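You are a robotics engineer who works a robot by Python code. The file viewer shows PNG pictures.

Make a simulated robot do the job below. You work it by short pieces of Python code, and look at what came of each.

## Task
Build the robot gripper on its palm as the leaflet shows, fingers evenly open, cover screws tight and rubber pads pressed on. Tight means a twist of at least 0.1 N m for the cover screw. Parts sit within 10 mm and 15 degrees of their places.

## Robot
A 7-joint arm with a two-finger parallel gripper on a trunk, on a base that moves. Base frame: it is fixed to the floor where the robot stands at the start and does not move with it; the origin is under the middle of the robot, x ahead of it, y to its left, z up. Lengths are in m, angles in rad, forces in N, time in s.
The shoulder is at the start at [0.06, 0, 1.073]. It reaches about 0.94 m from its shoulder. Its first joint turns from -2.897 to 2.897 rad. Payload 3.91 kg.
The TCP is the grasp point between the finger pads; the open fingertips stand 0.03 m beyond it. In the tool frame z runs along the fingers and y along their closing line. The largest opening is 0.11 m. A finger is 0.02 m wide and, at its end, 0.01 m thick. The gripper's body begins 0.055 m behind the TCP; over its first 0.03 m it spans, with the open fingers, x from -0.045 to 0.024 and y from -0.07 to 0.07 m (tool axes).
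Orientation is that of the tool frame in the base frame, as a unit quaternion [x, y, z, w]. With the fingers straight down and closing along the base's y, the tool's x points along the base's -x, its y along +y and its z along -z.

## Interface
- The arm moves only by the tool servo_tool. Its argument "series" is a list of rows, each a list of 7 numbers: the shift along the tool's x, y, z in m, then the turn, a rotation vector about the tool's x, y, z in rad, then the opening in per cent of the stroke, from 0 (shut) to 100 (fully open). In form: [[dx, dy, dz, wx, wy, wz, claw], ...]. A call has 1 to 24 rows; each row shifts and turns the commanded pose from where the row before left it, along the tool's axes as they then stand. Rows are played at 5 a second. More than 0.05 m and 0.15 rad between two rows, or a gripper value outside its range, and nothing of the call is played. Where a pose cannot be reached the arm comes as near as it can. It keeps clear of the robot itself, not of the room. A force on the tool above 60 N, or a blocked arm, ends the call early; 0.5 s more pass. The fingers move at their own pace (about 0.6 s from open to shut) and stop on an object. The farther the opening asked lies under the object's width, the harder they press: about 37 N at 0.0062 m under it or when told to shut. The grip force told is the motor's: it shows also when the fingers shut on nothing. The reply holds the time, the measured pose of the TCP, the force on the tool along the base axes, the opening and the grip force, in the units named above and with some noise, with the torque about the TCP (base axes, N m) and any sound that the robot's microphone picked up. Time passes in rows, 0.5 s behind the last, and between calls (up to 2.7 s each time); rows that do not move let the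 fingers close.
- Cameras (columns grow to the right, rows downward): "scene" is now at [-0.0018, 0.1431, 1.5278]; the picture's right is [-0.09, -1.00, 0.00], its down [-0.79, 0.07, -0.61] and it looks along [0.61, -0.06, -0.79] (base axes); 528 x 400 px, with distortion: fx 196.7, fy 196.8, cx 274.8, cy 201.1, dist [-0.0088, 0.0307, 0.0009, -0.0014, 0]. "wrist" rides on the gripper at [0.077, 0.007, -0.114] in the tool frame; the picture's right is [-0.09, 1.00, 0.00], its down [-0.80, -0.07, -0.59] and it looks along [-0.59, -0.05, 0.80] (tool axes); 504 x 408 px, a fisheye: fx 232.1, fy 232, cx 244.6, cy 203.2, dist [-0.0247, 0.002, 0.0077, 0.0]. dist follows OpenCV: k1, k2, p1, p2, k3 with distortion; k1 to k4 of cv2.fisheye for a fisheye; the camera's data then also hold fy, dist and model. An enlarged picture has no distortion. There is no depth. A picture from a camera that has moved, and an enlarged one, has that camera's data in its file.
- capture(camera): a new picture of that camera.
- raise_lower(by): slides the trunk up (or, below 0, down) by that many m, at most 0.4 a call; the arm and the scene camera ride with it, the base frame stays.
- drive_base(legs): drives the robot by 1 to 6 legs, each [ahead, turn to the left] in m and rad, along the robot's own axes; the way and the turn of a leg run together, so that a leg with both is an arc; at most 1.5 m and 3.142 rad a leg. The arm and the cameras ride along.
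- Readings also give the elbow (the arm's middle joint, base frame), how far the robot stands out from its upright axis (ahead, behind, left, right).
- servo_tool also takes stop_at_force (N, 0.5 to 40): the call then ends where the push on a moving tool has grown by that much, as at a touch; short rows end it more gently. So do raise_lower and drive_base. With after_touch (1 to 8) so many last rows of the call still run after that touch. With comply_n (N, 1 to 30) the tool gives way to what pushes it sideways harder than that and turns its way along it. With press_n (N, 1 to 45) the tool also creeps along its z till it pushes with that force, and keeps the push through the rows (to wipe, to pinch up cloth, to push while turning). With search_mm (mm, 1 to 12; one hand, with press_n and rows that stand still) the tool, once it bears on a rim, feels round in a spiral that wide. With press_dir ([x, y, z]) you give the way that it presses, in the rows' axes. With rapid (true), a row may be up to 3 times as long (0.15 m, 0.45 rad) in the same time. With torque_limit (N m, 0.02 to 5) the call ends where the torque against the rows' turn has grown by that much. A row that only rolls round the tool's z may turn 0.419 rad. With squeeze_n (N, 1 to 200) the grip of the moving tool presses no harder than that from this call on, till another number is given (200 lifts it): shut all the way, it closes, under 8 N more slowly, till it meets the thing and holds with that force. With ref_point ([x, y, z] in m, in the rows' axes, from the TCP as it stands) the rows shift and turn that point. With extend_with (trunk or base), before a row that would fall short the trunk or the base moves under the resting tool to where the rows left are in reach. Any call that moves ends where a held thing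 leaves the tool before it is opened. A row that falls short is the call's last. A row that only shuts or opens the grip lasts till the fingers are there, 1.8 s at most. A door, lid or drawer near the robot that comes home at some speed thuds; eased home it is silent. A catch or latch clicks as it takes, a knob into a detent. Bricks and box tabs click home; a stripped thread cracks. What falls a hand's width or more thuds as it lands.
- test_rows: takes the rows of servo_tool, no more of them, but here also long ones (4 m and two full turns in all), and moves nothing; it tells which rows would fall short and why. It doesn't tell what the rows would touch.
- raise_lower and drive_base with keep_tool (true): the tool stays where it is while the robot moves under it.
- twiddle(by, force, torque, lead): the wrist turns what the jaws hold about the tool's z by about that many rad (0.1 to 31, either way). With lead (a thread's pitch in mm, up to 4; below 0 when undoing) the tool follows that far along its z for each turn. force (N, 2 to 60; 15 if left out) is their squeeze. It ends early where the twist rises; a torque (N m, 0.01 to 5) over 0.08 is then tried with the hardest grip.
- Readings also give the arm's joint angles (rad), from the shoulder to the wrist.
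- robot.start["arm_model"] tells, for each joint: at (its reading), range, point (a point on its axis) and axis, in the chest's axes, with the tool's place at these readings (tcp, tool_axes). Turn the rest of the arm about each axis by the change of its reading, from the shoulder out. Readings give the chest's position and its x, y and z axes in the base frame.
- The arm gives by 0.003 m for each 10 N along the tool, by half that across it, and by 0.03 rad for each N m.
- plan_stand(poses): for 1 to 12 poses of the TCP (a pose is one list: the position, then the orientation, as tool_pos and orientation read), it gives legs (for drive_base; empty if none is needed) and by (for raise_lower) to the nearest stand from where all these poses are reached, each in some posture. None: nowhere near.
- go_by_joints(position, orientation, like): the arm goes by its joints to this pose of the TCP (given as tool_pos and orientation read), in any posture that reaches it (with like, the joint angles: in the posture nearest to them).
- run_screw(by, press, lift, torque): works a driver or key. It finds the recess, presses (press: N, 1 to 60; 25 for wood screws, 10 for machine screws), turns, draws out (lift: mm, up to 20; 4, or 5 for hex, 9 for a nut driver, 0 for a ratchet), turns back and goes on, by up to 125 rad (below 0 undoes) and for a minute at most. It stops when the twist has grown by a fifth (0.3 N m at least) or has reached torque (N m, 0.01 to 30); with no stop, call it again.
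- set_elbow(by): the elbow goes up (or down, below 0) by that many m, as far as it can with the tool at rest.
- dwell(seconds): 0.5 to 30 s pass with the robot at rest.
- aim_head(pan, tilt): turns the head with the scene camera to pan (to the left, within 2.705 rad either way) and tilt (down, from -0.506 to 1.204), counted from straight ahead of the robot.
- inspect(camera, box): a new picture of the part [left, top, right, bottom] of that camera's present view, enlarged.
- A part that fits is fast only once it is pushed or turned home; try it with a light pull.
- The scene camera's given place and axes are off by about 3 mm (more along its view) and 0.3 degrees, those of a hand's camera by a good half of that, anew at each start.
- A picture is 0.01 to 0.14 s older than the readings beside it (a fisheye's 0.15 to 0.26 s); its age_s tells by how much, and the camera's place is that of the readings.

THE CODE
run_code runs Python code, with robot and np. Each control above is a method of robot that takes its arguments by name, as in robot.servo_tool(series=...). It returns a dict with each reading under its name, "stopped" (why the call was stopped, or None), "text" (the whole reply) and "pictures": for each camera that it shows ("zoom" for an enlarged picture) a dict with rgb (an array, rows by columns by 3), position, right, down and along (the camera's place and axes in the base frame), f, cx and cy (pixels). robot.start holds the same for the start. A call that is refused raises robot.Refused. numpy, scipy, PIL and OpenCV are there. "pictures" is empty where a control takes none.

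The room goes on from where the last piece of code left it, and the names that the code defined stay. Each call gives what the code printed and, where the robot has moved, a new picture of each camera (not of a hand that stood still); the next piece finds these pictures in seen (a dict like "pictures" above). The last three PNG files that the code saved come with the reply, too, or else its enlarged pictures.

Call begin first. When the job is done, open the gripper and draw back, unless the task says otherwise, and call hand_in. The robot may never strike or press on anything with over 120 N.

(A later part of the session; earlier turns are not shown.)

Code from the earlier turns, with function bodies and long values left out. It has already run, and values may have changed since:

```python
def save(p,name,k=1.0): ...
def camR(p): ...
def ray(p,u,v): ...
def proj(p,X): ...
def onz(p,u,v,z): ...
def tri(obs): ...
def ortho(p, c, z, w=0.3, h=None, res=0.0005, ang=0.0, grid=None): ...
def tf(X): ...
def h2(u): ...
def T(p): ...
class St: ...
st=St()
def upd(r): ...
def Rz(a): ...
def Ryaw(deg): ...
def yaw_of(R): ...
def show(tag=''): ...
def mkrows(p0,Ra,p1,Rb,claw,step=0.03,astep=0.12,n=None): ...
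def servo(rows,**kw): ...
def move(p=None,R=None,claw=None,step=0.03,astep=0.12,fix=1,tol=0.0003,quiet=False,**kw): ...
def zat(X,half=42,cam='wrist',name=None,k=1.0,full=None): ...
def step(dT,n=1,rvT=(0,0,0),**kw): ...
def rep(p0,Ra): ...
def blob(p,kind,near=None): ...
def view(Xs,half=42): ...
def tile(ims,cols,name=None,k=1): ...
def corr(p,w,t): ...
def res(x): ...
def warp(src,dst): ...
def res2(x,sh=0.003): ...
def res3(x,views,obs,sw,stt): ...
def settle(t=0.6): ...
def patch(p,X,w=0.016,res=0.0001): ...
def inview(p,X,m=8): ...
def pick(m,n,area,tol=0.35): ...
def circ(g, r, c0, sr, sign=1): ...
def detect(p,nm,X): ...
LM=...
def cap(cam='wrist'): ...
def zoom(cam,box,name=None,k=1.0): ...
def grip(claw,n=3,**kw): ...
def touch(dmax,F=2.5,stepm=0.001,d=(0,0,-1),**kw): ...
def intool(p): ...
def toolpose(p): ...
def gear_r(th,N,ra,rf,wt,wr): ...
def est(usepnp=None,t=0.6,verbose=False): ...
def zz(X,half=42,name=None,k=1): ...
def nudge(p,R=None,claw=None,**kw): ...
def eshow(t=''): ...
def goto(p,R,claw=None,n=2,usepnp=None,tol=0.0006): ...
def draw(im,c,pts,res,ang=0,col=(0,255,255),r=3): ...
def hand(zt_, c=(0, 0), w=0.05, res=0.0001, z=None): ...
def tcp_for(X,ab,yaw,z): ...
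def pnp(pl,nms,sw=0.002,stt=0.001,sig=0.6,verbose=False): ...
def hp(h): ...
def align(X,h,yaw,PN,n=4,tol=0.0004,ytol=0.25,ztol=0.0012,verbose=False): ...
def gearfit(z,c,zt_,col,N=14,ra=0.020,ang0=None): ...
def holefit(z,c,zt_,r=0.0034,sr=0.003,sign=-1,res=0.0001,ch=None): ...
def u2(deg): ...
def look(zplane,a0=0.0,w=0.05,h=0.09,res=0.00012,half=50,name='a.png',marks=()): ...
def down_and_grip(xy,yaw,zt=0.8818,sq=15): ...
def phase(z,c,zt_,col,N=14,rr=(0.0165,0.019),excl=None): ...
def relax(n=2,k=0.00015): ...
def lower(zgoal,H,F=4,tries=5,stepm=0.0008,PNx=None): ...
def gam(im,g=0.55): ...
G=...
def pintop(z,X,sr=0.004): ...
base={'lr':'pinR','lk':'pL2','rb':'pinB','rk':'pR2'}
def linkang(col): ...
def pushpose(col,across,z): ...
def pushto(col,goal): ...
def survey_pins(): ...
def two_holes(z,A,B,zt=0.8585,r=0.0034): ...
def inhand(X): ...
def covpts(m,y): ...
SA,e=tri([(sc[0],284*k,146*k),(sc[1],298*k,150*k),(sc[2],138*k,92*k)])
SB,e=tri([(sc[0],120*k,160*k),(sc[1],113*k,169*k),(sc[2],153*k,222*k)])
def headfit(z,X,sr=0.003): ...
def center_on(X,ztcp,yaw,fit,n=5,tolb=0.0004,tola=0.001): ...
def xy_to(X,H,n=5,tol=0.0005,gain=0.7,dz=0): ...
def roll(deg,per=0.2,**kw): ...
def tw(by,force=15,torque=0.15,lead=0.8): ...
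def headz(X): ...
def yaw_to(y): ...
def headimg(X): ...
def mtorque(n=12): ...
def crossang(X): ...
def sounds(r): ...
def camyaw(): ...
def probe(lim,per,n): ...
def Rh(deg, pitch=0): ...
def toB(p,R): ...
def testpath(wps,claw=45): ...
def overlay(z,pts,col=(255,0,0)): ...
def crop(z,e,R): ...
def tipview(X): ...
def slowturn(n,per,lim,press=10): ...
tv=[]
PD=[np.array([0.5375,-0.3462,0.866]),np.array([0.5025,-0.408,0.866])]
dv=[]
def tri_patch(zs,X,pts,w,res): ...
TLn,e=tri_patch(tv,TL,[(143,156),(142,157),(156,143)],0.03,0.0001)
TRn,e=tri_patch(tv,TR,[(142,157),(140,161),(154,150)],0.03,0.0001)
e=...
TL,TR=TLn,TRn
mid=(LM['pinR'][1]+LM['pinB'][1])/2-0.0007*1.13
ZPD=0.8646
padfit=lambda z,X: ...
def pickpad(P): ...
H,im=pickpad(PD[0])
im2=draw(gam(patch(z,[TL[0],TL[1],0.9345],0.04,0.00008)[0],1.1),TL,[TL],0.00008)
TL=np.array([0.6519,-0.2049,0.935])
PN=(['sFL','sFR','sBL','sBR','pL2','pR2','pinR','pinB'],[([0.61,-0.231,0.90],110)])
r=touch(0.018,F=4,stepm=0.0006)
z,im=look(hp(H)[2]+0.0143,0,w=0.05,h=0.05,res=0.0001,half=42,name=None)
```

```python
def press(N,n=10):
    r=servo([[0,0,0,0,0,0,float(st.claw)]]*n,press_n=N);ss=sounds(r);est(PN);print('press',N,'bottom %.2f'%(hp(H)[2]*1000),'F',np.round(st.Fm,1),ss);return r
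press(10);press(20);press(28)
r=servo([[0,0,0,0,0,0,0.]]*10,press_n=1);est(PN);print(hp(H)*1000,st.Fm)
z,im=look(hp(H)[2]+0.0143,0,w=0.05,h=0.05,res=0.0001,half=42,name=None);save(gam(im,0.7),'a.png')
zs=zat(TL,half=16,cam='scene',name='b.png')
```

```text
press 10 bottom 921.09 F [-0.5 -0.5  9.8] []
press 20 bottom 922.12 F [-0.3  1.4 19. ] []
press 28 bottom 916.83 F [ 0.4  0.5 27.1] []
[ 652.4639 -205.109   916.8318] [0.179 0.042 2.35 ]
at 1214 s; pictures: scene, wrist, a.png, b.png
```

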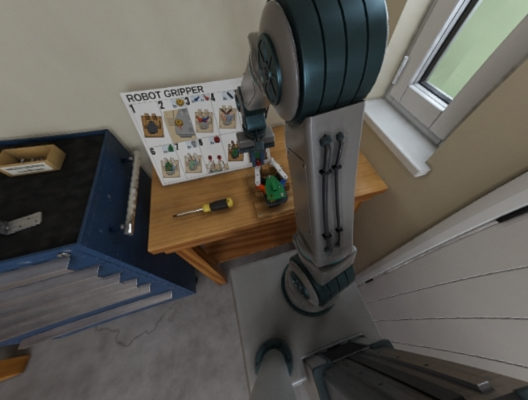

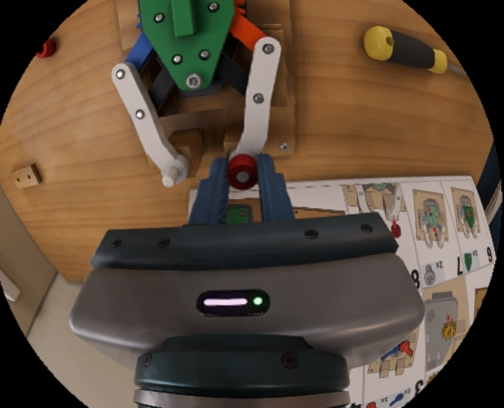

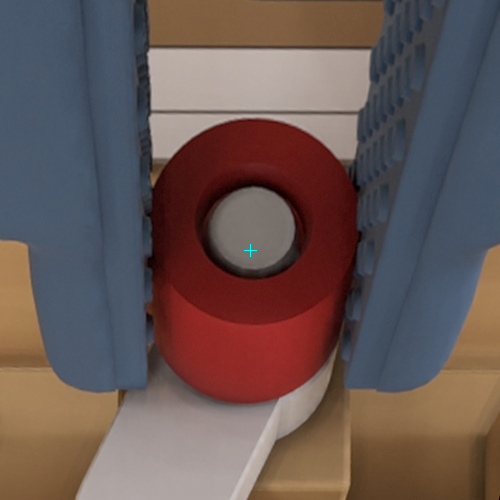

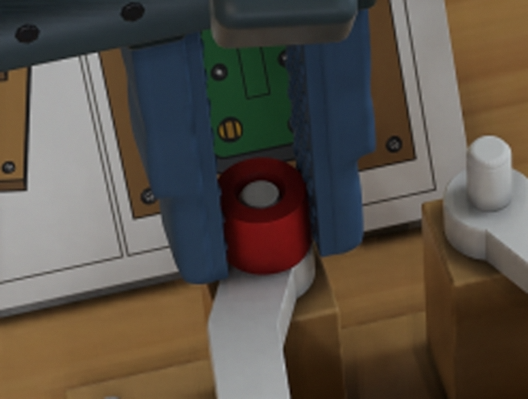

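```python
def padview():
    z=zz(st.e+[0,0,-0.015],half=42);im,q=hand(0.0146,w=0.05,res=0.0001,z=z);return gam(im,0.7)
ia=padview();za_=zat(TL+[-0.03,0,-0.01],half=20,cam='scene')
r=step([0,0,0.003],n=5,stop_at_force=6);est(PN);eshow();print(sounds(r))
ib=padview();zb_=zat(TL+[-0.03,0,-0.01],half=20,cam='scene')
tile([ia,ib],2,'a.png');tile([za_,zb_],2,'b.png');
```

```text
est [ 652.3 -205.1  951.9] yaw -0.08 tilt [3.6 0.3] F [ 0.4  0.3 -0.1] M [ 0.02 -0.01  0.  ] open 0.0195 ff 37.3
[]
at 1216 s; pictures: scene, wrist, a.png, b.png
```

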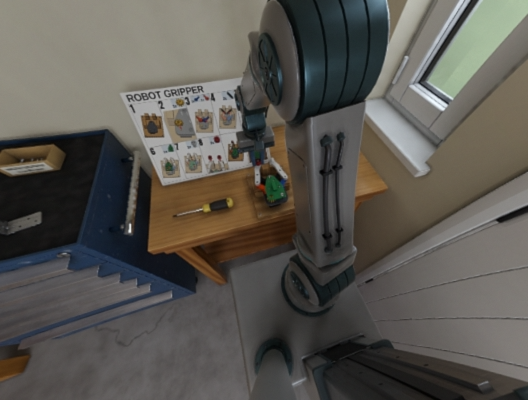

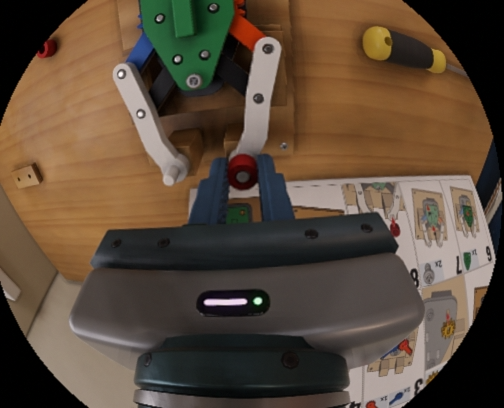

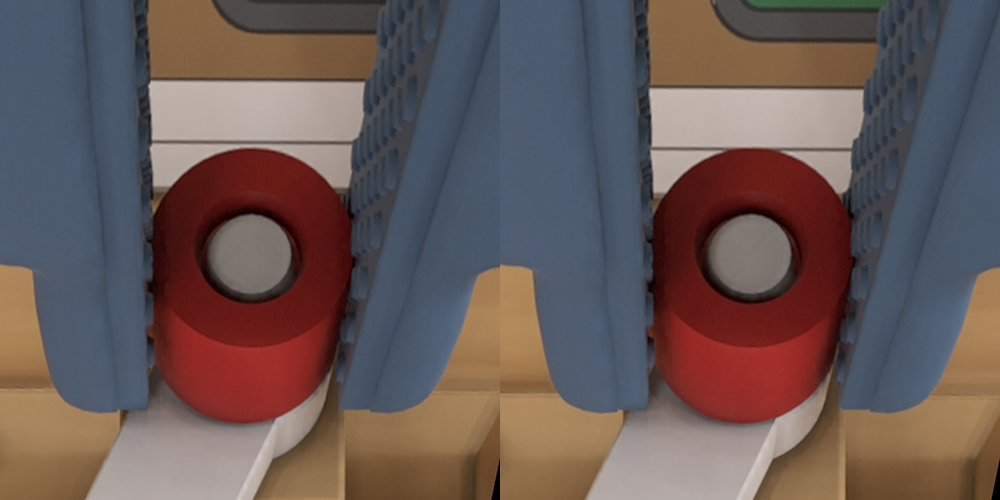

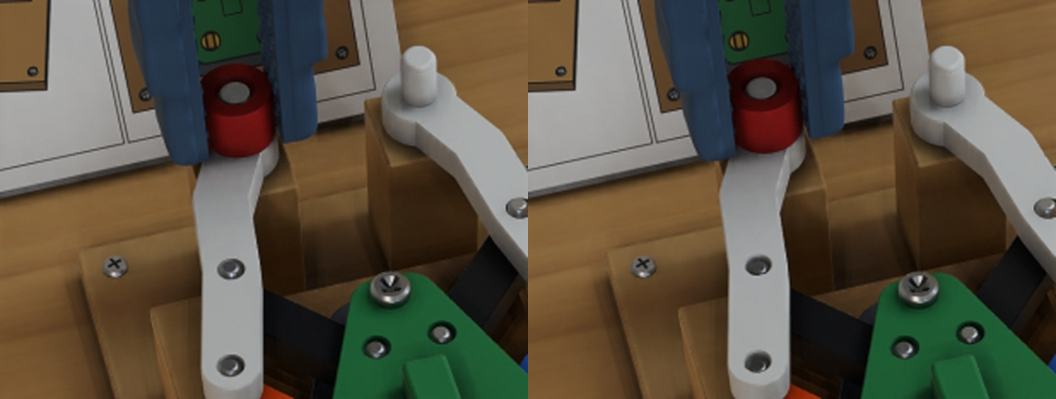

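```python
r=touch(0.005,F=4,stepm=0.0005);est(PN);eshow();print(sounds(r))
grip(26,n=3);step([0,0,0.05],n=4)
move([0.57,-0.36,1.0],0,fix=0,quiet=True)
H,im=pickpad(PD[1])
move([0.58,-0.34,1.02],0,fix=0,quiet=True);move(tcp_for(TR,H,0,1.02),0,fix=0,quiet=True)
align(TR+[0,0,0.04],H,0,PN,n=1,ytol=1)
z=zz(TR);im2=draw(gam(patch(z,[TR[0],TR[1],0.935],0.04,0.00008)[0],1.1),TR,[TR],0.00008);tile([gam(im,0.7),im2],2,'a.png');
```

```text
est [ 652.3 -204.6  950.3] yaw -0.08 tilt [4.2 0.9] F [-0.1 -0.   0.5] M [-0.02 -0.01  0.01] open 0.0195 ff 37.2
["stopped in row 9: the force on the tool changed by as much as was asked; the commanded pose now lies on the row's line, as far along as the tool got"]
 est [ 506.1 -405.4  909.5] yaw -0.20 tilt [-1.5 -6. ] F [-0.1 -0.  -0.2] M [-0.04 -0.    0.06] open 0.0308 ff 0.1
  off a,b -1.81 -1.30 z 909.5 tilt [-1.5 -6. ]
  off a,b 1.12 -2.12 z 885.1 tilt [1.7 3.9]
  off a,b 0.12 1.35 z 883.4 tilt [0.3 4.6]
  off a,b 1.15 -0.01 z 885.1 tilt [2.1 3.1]
 est [ 503.2 -406.7  886. ] yaw 0.32 tilt [0.3 3.1] F [0.1 0.  0.2] M [-0.01 -0.01  0.  ] open 0.0197 ff 36.6
[ 0.0012 -0.0001  0.0357]
pnp [-0.2 -0.1  0.8  0.4  1.4 -0.7] [('sFL', 0.1), ('sFR', 0.3), ('sBL', 0.5), ('sBR', 0.2), ('pL2', 0.1), ('pR2', 0.1), ('pinR', 0.3), ('pinB', 0.1)]
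 err mm [ 0.37  0.84 -9.54] yaw err 0.30 tilt [1.7 2.6] F [-0.3 -0.   0.1]
 err mm [-0.05  0.13  0.15] yaw err 0.25 tilt [1.  3.2] F [-0.   0.1 -0.2]
at 1237 s; pictures: scene, wrist, a.png
```

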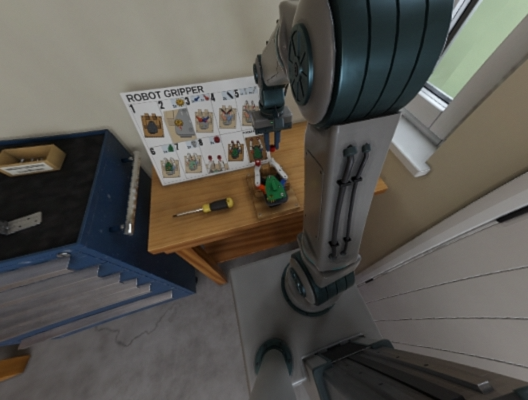

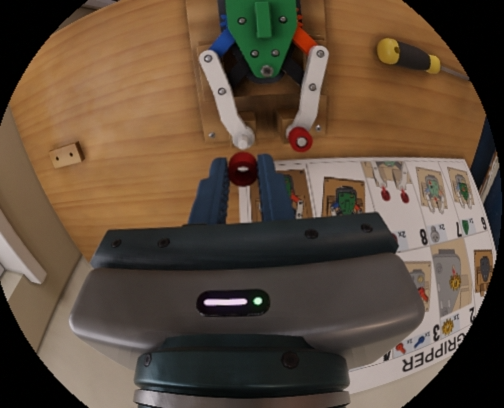

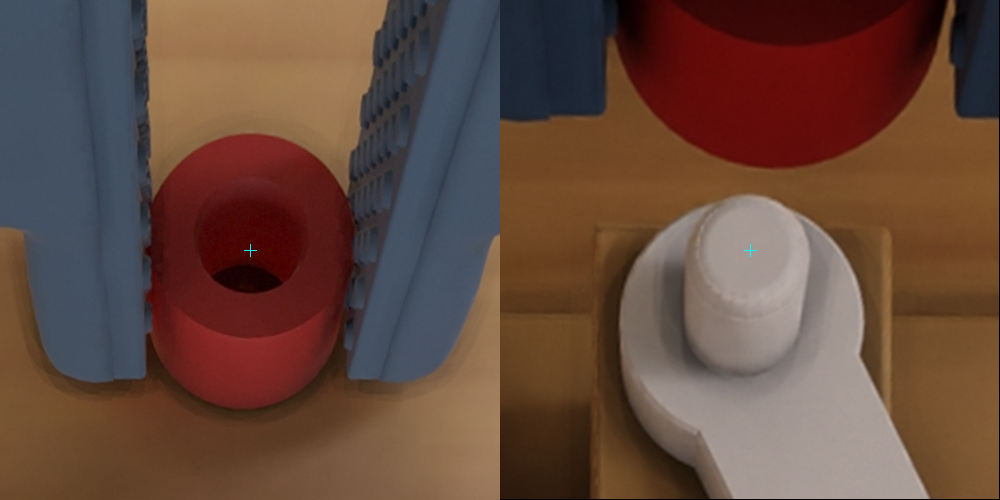

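```python
TR=np.array([0.6515,-0.2574,0.935])
align(TR+[0,0,0.010],H,0,PN,n=1,ytol=1)
align(TR+[0,0,0.002],H,0,PN,n=4,tol=0.0006,ytol=1)
r=touch(0.018,F=4,stepm=0.0006);est(PN);eshow();print(sounds(r),hp(H)*1000)
z,im=look(hp(H)[2]+0.0143,0,w=0.05,h=0.05,res=0.0001,half=42,name=None)
if hp(H)[2]<0.930:
    press(10);press(20)
    r=servo([[0,0,0,0,0,0,0.]]*10,press_n=1);est(PN);print(hp(H)*1000,st.Fm)
z,im2=look(hp(H)[2]+0.0143,0,w=0.05,h=0.05,res=0.0001,half=42,name=None);tile([gam(im,0.7),gam(im2,0.7)],2,'a.png')
zs=zat((TL+TR)/2,half=18,cam='scene',name='b.png')
```

```text
pnp [-0.3 -0.9  0.8 -0.3  0.4  0. ] [('sFR', 0.2), ('sBL', 0.6), ('sBR', 0.1), ('pL2', 0.2), ('pR2', 0.1), ('pinR', 0.2), ('pinB', 0.2)]
 err mm [  0.19   0.06 -29.84] yaw err 0.25 tilt [0.9 3.1] F [-0.   0.  -0.1]
 err mm [-0.42 -0.61  0.97] yaw err 0.28 tilt [1.2 4. ] F [ 0.1  0.2 -0.1]
pnp [-0.7  0.2  0.4  0.4  0.3  0.1] [('sBL', 0.4), ('sBR', 0.1), ('pL2', 0.2), ('pR2', 0.2), ('pinR', 0.4), ('pinB', 0.2)]
 err mm [-0.53 -0.71 -6.86] yaw err 0.28 tilt [1.1 4. ] F [-0.2 -0.2 -0.1]
 err mm [-0.21  0.04  0.05] yaw err 0.23 tilt [1.2 2.8] F [-0.1 -0.  -0.2]
 est [ 650.4 -255.5  955.5] yaw -0.20 tilt [1.6 3. ] F [-0.3 -0.6  0.5] M [-0.02  0.01 -0.01] open 0.0197 ff 36.8
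['heard: snap', "stopped in row 5: the force on the tool changed by as much as was asked; the commanded pose now lies on the row's line, as far along as the tool got"] [ 651.7261 -255.5124  919.8213]
press 10 bottom 919.45 F [-0.3 -0.4  9.2] []
press 20 bottom 919.55 F [-1.3 -0.  18.7] []
[ 651.6465 -255.1566  919.8593] [-0.1469  0.1617  0.29  ]
at 1256 s; pictures: scene, wrist, a.png, b.png
```

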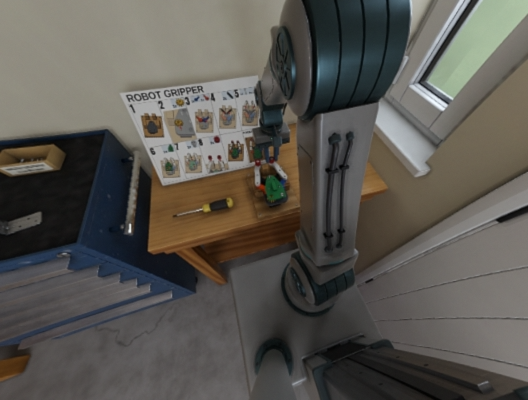

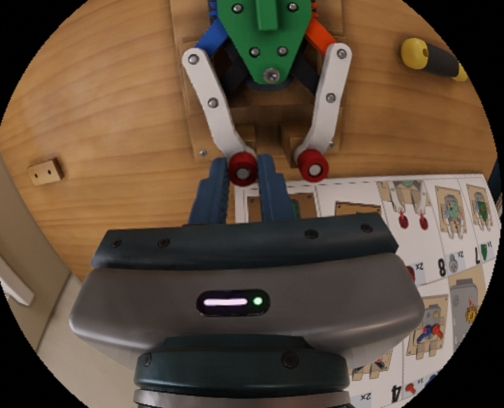

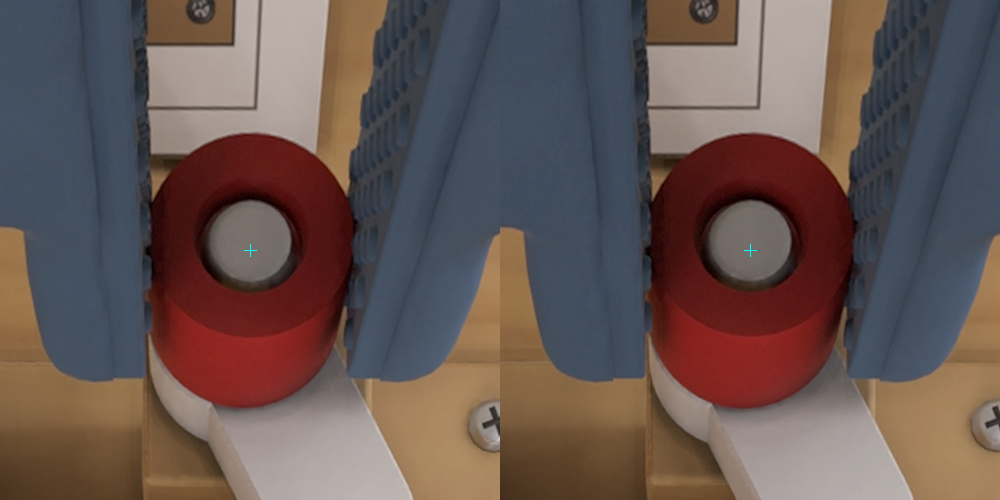

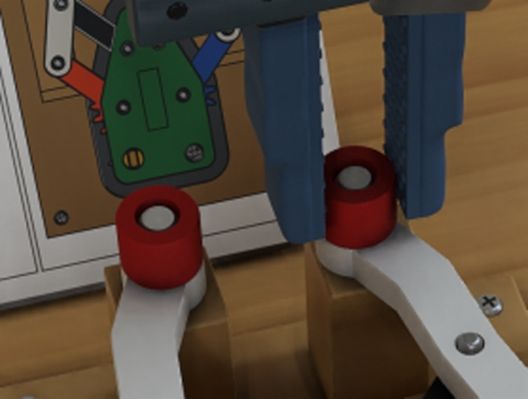

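```python
step([0,-0.0019,0.0002],n=3,stop_at_force=4);est(PN);print(hp(H)*1000,st.Fm)
grip(26,n=3);step([0,0,0.06],n=4)
PC=(['sFL','sFR','sBL','sBR','pL2','pR2','pinR','pinB'],[([0.58,-0.231,0.89],110)])
fv=[]
for p,y in [([0.66,-0.231,1.04],0),([0.60,-0.19,1.02],75),([0.60,-0.27,1.02],-75)]:
    move(p,y,claw=100,fix=0,quiet=True);est(PC);fv.append(dict(A=zz([0.58,-0.231,0.91],half=105),T=zz((TL+TR)/2,half=50),L=zz([0.586,-0.186,0.92]),R=zz([0.586,-0.276,0.92])))
def multi(key,X,fit):
    ob=[(v[key],*proj(v[key],fit(v[key],X)[0])) for v in fv];return tri(ob)
cl=lambda x:-0.23055+(x-0.5382)*np.tan(np.radians(-0.42))
for nm,X in(('padL',TL),('padR',TR)):
    P,e=multi('T',[X[0],X[1],0.9345],lambda z,X:holefit(z,X,0.9345,0.0103,sr=0.004,sign=-1,ch=1));print(nm,np.round(P*1000,1),'off centre %.1f'%((P[1]-cl(P[0]))*1000),np.round(e*1000,1))
for n in G:
    P,e=multi('L' if n[0]=='l' else 'R',G[n],lambda z,X:holefit(z,X,0.920,0.0036,sr=0.004));d=P-LM[base[n]];print(n,np.round(P*1000,1),'link angle %.1f'%(np.degrees(np.arctan2(d[1],d[0]))+0.4),np.round(e*1000,1))
save(ortho(fv[0]['A'],[0.58,-0.231],0.916,w=0.15,h=0.21,res=0.00024),'a.png')
```

```text
[ 651.2444 -256.7069  919.8117] [0.111  0.0841 0.09  ]
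padL [ 651.9 -204.4  935.6] off centre 27.0 [0.1 0.3 0.2]
padR [ 650.3 -256.7  935.1] off centre -25.3 [0.2 0.4 0.2]
lr [ 571.2 -182.3  920.1] link angle 43.5 [0.2 0.4 0.2]
lk [ 603.4 -190.5  920.1] link angle 43.8 [0.2 0.4 0.2]
rb [ 569.9 -280.3  919.7] link angle -44.9 [0.2 0.5 0.2]
rk [ 602.1 -271.7  919.6] link angle -44.6 [0.3 0.5 0.2]
at 1270 s; pictures: scene, wrist, a.png
```

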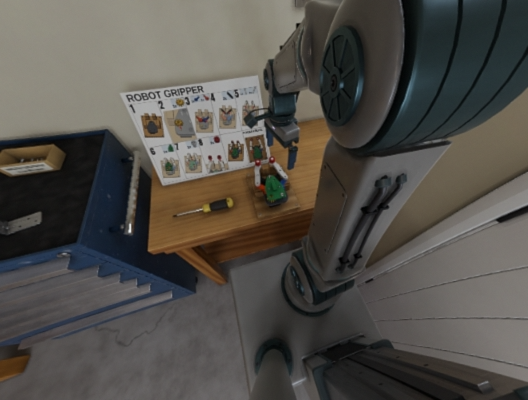

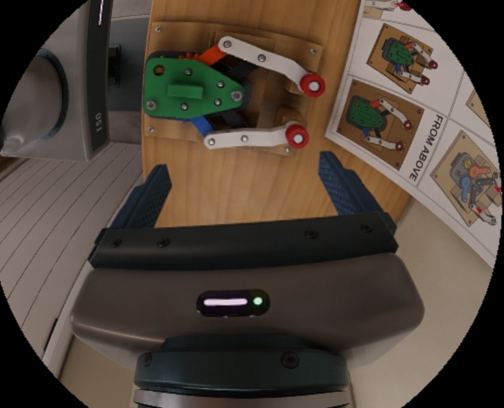

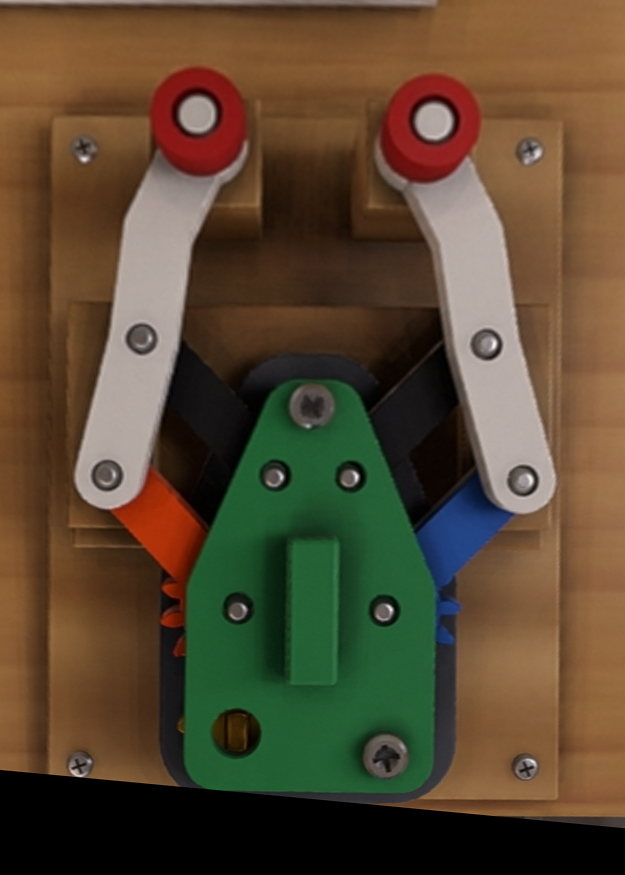

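```python
move([0.56,-0.33,1.0],0,fix=0,quiet=True);move([0.50,-0.37,0.975],60,fix=0,quiet=True);est()
a=zz([0.5875,-0.231,0.917],half=36);b=zz([0.504,-0.2484,0.917],half=36);c=zz([0.651,-0.231,0.925],half=42)
move([0.60,-0.231,1.02],0,fix=0,quiet=True);est(PC);d=zz([0.5875,-0.231,0.917],half=25)
tile([a,b,c,d],2,'a.png');
```

```text
at 1278 s; pictures: scene, wrist, a.png
```

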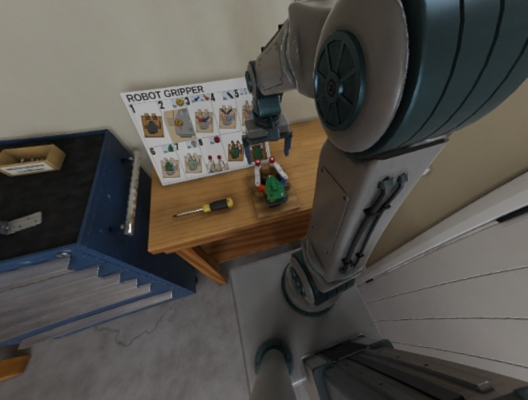

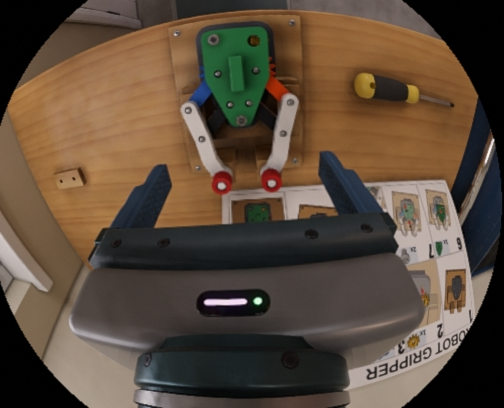

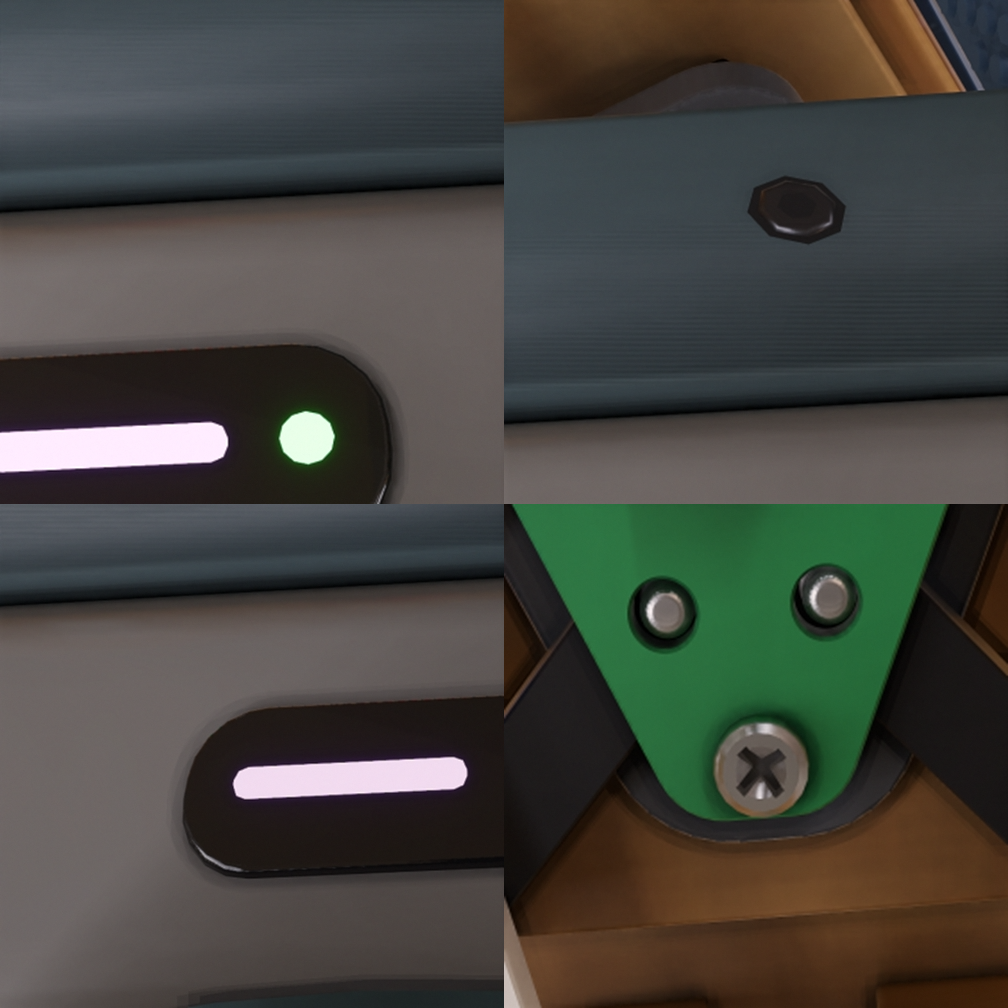

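```python
move([0.64,-0.42,1.0],0,fix=0,quiet=True);move([0.64,-0.42,0.915],0,fix=0,quiet=True);est()
a=zz([0.5875,-0.231,0.917],half=30);b=zz([0.504,-0.2484,0.917],half=30)
move([0.72,-0.42,0.915],0,fix=0,quiet=True);est();c=zz([0.651,-0.24,0.925],half=36);d=zz([0.586,-0.27,0.915],half=40)
def upright(z,X,w=420,f=1500):
    al=np.array(X)-z['position'];al/=np.linalg.norm(al);rt=np.cross(al,[0,0,1.]);rt/=np.linalg.norm(rt);dn=np.cross(al,rt)
    return warp(z,dict(rgb=np.zeros((w*3//4,w,3)),f=f,cx=w/2,cy=w*3/8,position=z['position'],right=rt,down=dn,along=al))
tile([upright(a,[0.5875,-0.231,0.917]),upright(b,[0.504,-0.2484,0.917]),upright(c,[0.651,-0.24,0.925]),upright(d,[0.586,-0.27,0.915])],2,'a.png',1.2);
```

```text
at 1283 s; pictures: scene, wrist, a.png
```

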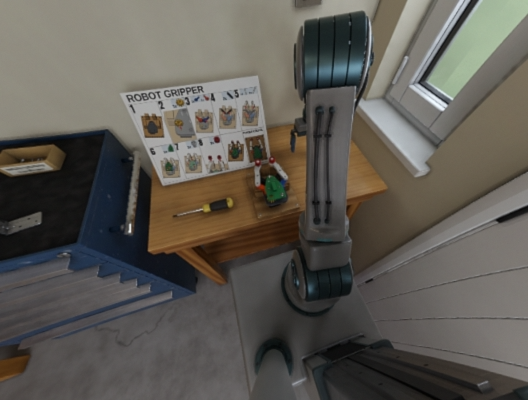

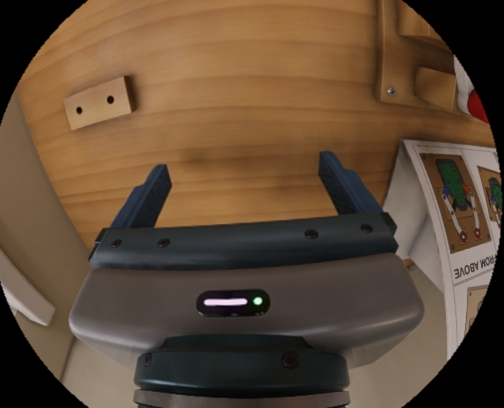

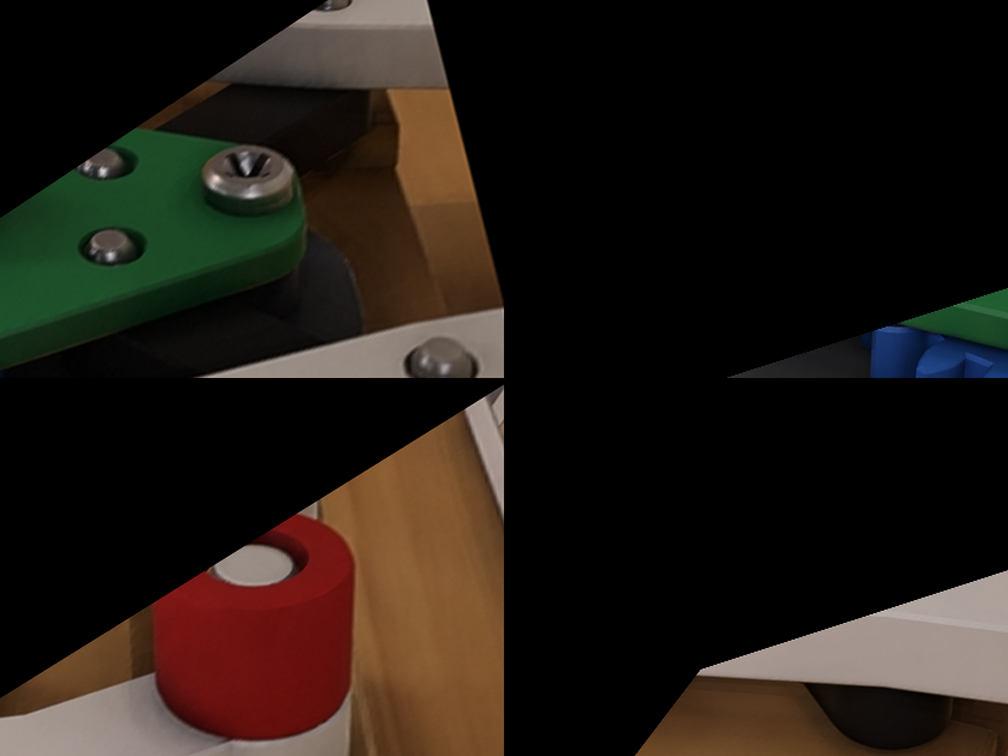

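```python
move([0.66,-0.44,1.02],0,claw=100,fix=0,quiet=True)
r=upd(robot.raise_lower(by=0.08))
move([0.47,-0.455,1.125],0,claw=100,fix=0);settle(3)
S3=cap('scene')
za=zat([0.58,-0.231,0.91],half=28,cam='scene',full=S3,name='a.png',k=1.7)
zb3=zat([0.62,-0.23,0.86],half=110,cam='scene',full=S3,name='b.png',k=1.7)
est();zk=zz([0.651,-0.541,0.86],half=42);print('block holes',[np.round(holefit(zk,X,0.8607,0.003,sr=0.005)[0]*1000,1) for X in(SA,SB)],np.round(SA*1000,1),np.round(SB*1000,1))
```

```text
move p [ 0.4728 -0.4581  1.1228] yaw 0.25 zax [-0.0019  0.0005 -1.    ] F [ 0.2 -0.4  0. ] M [0.01 0.   0.  ] open 0.1101 ff 0.1 stop None
block holes [array([ 651.4, -523.8,  860.7]), array([ 651.3, -559.7,  860.7])] [ 650.8 -523.6  869.4] [ 650.9 -559.5  868.9]
at 1292 s; pictures: scene, wrist, a.png, b.png
```

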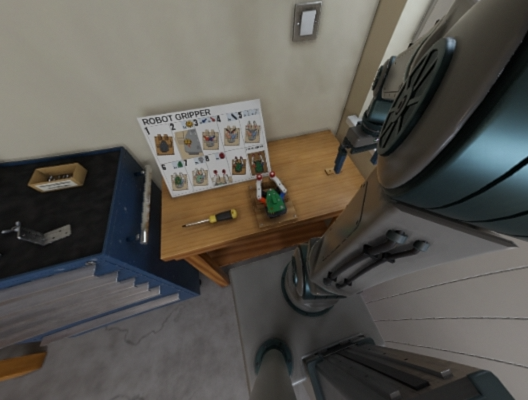

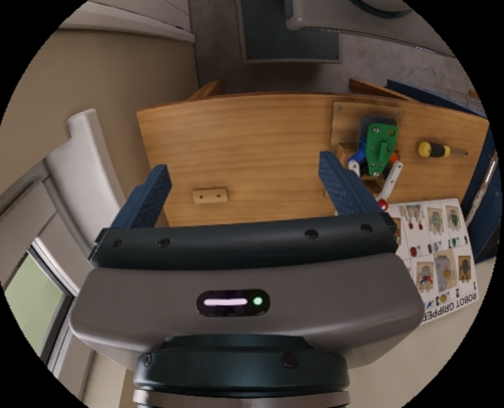

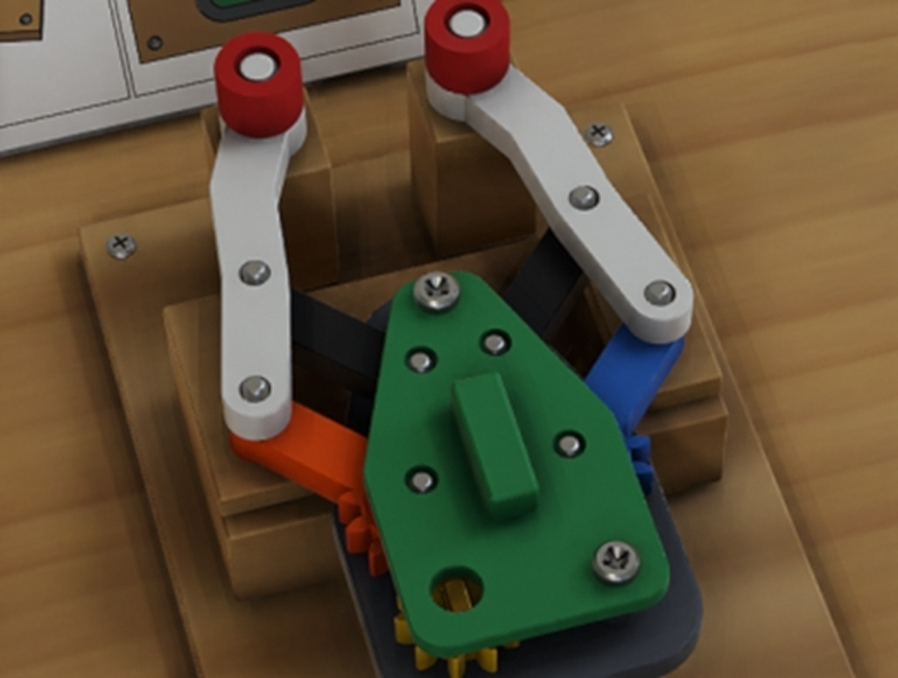

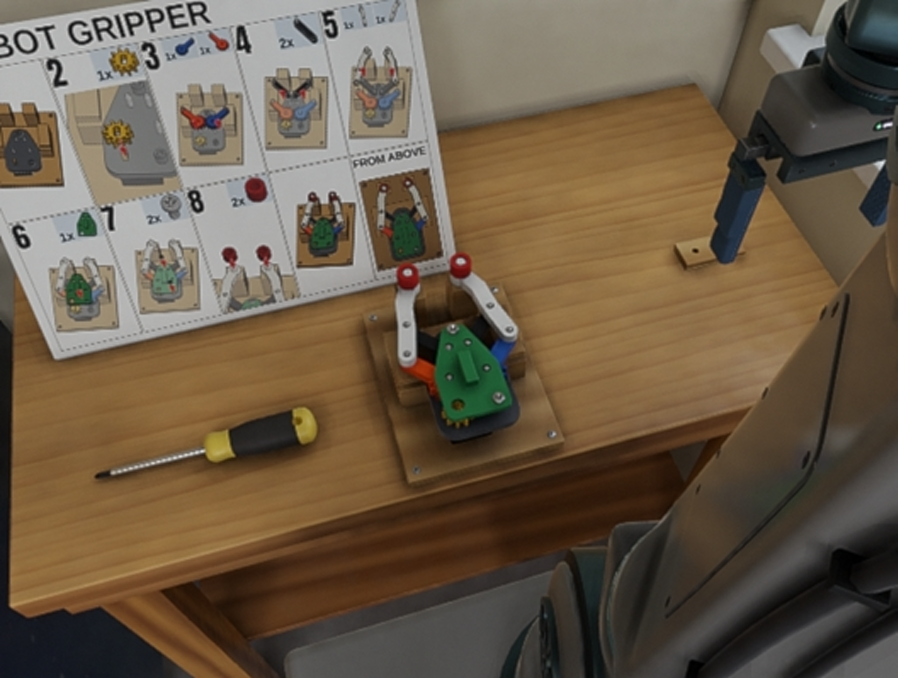

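Request:
hand_in()

```text
Handed in.
```

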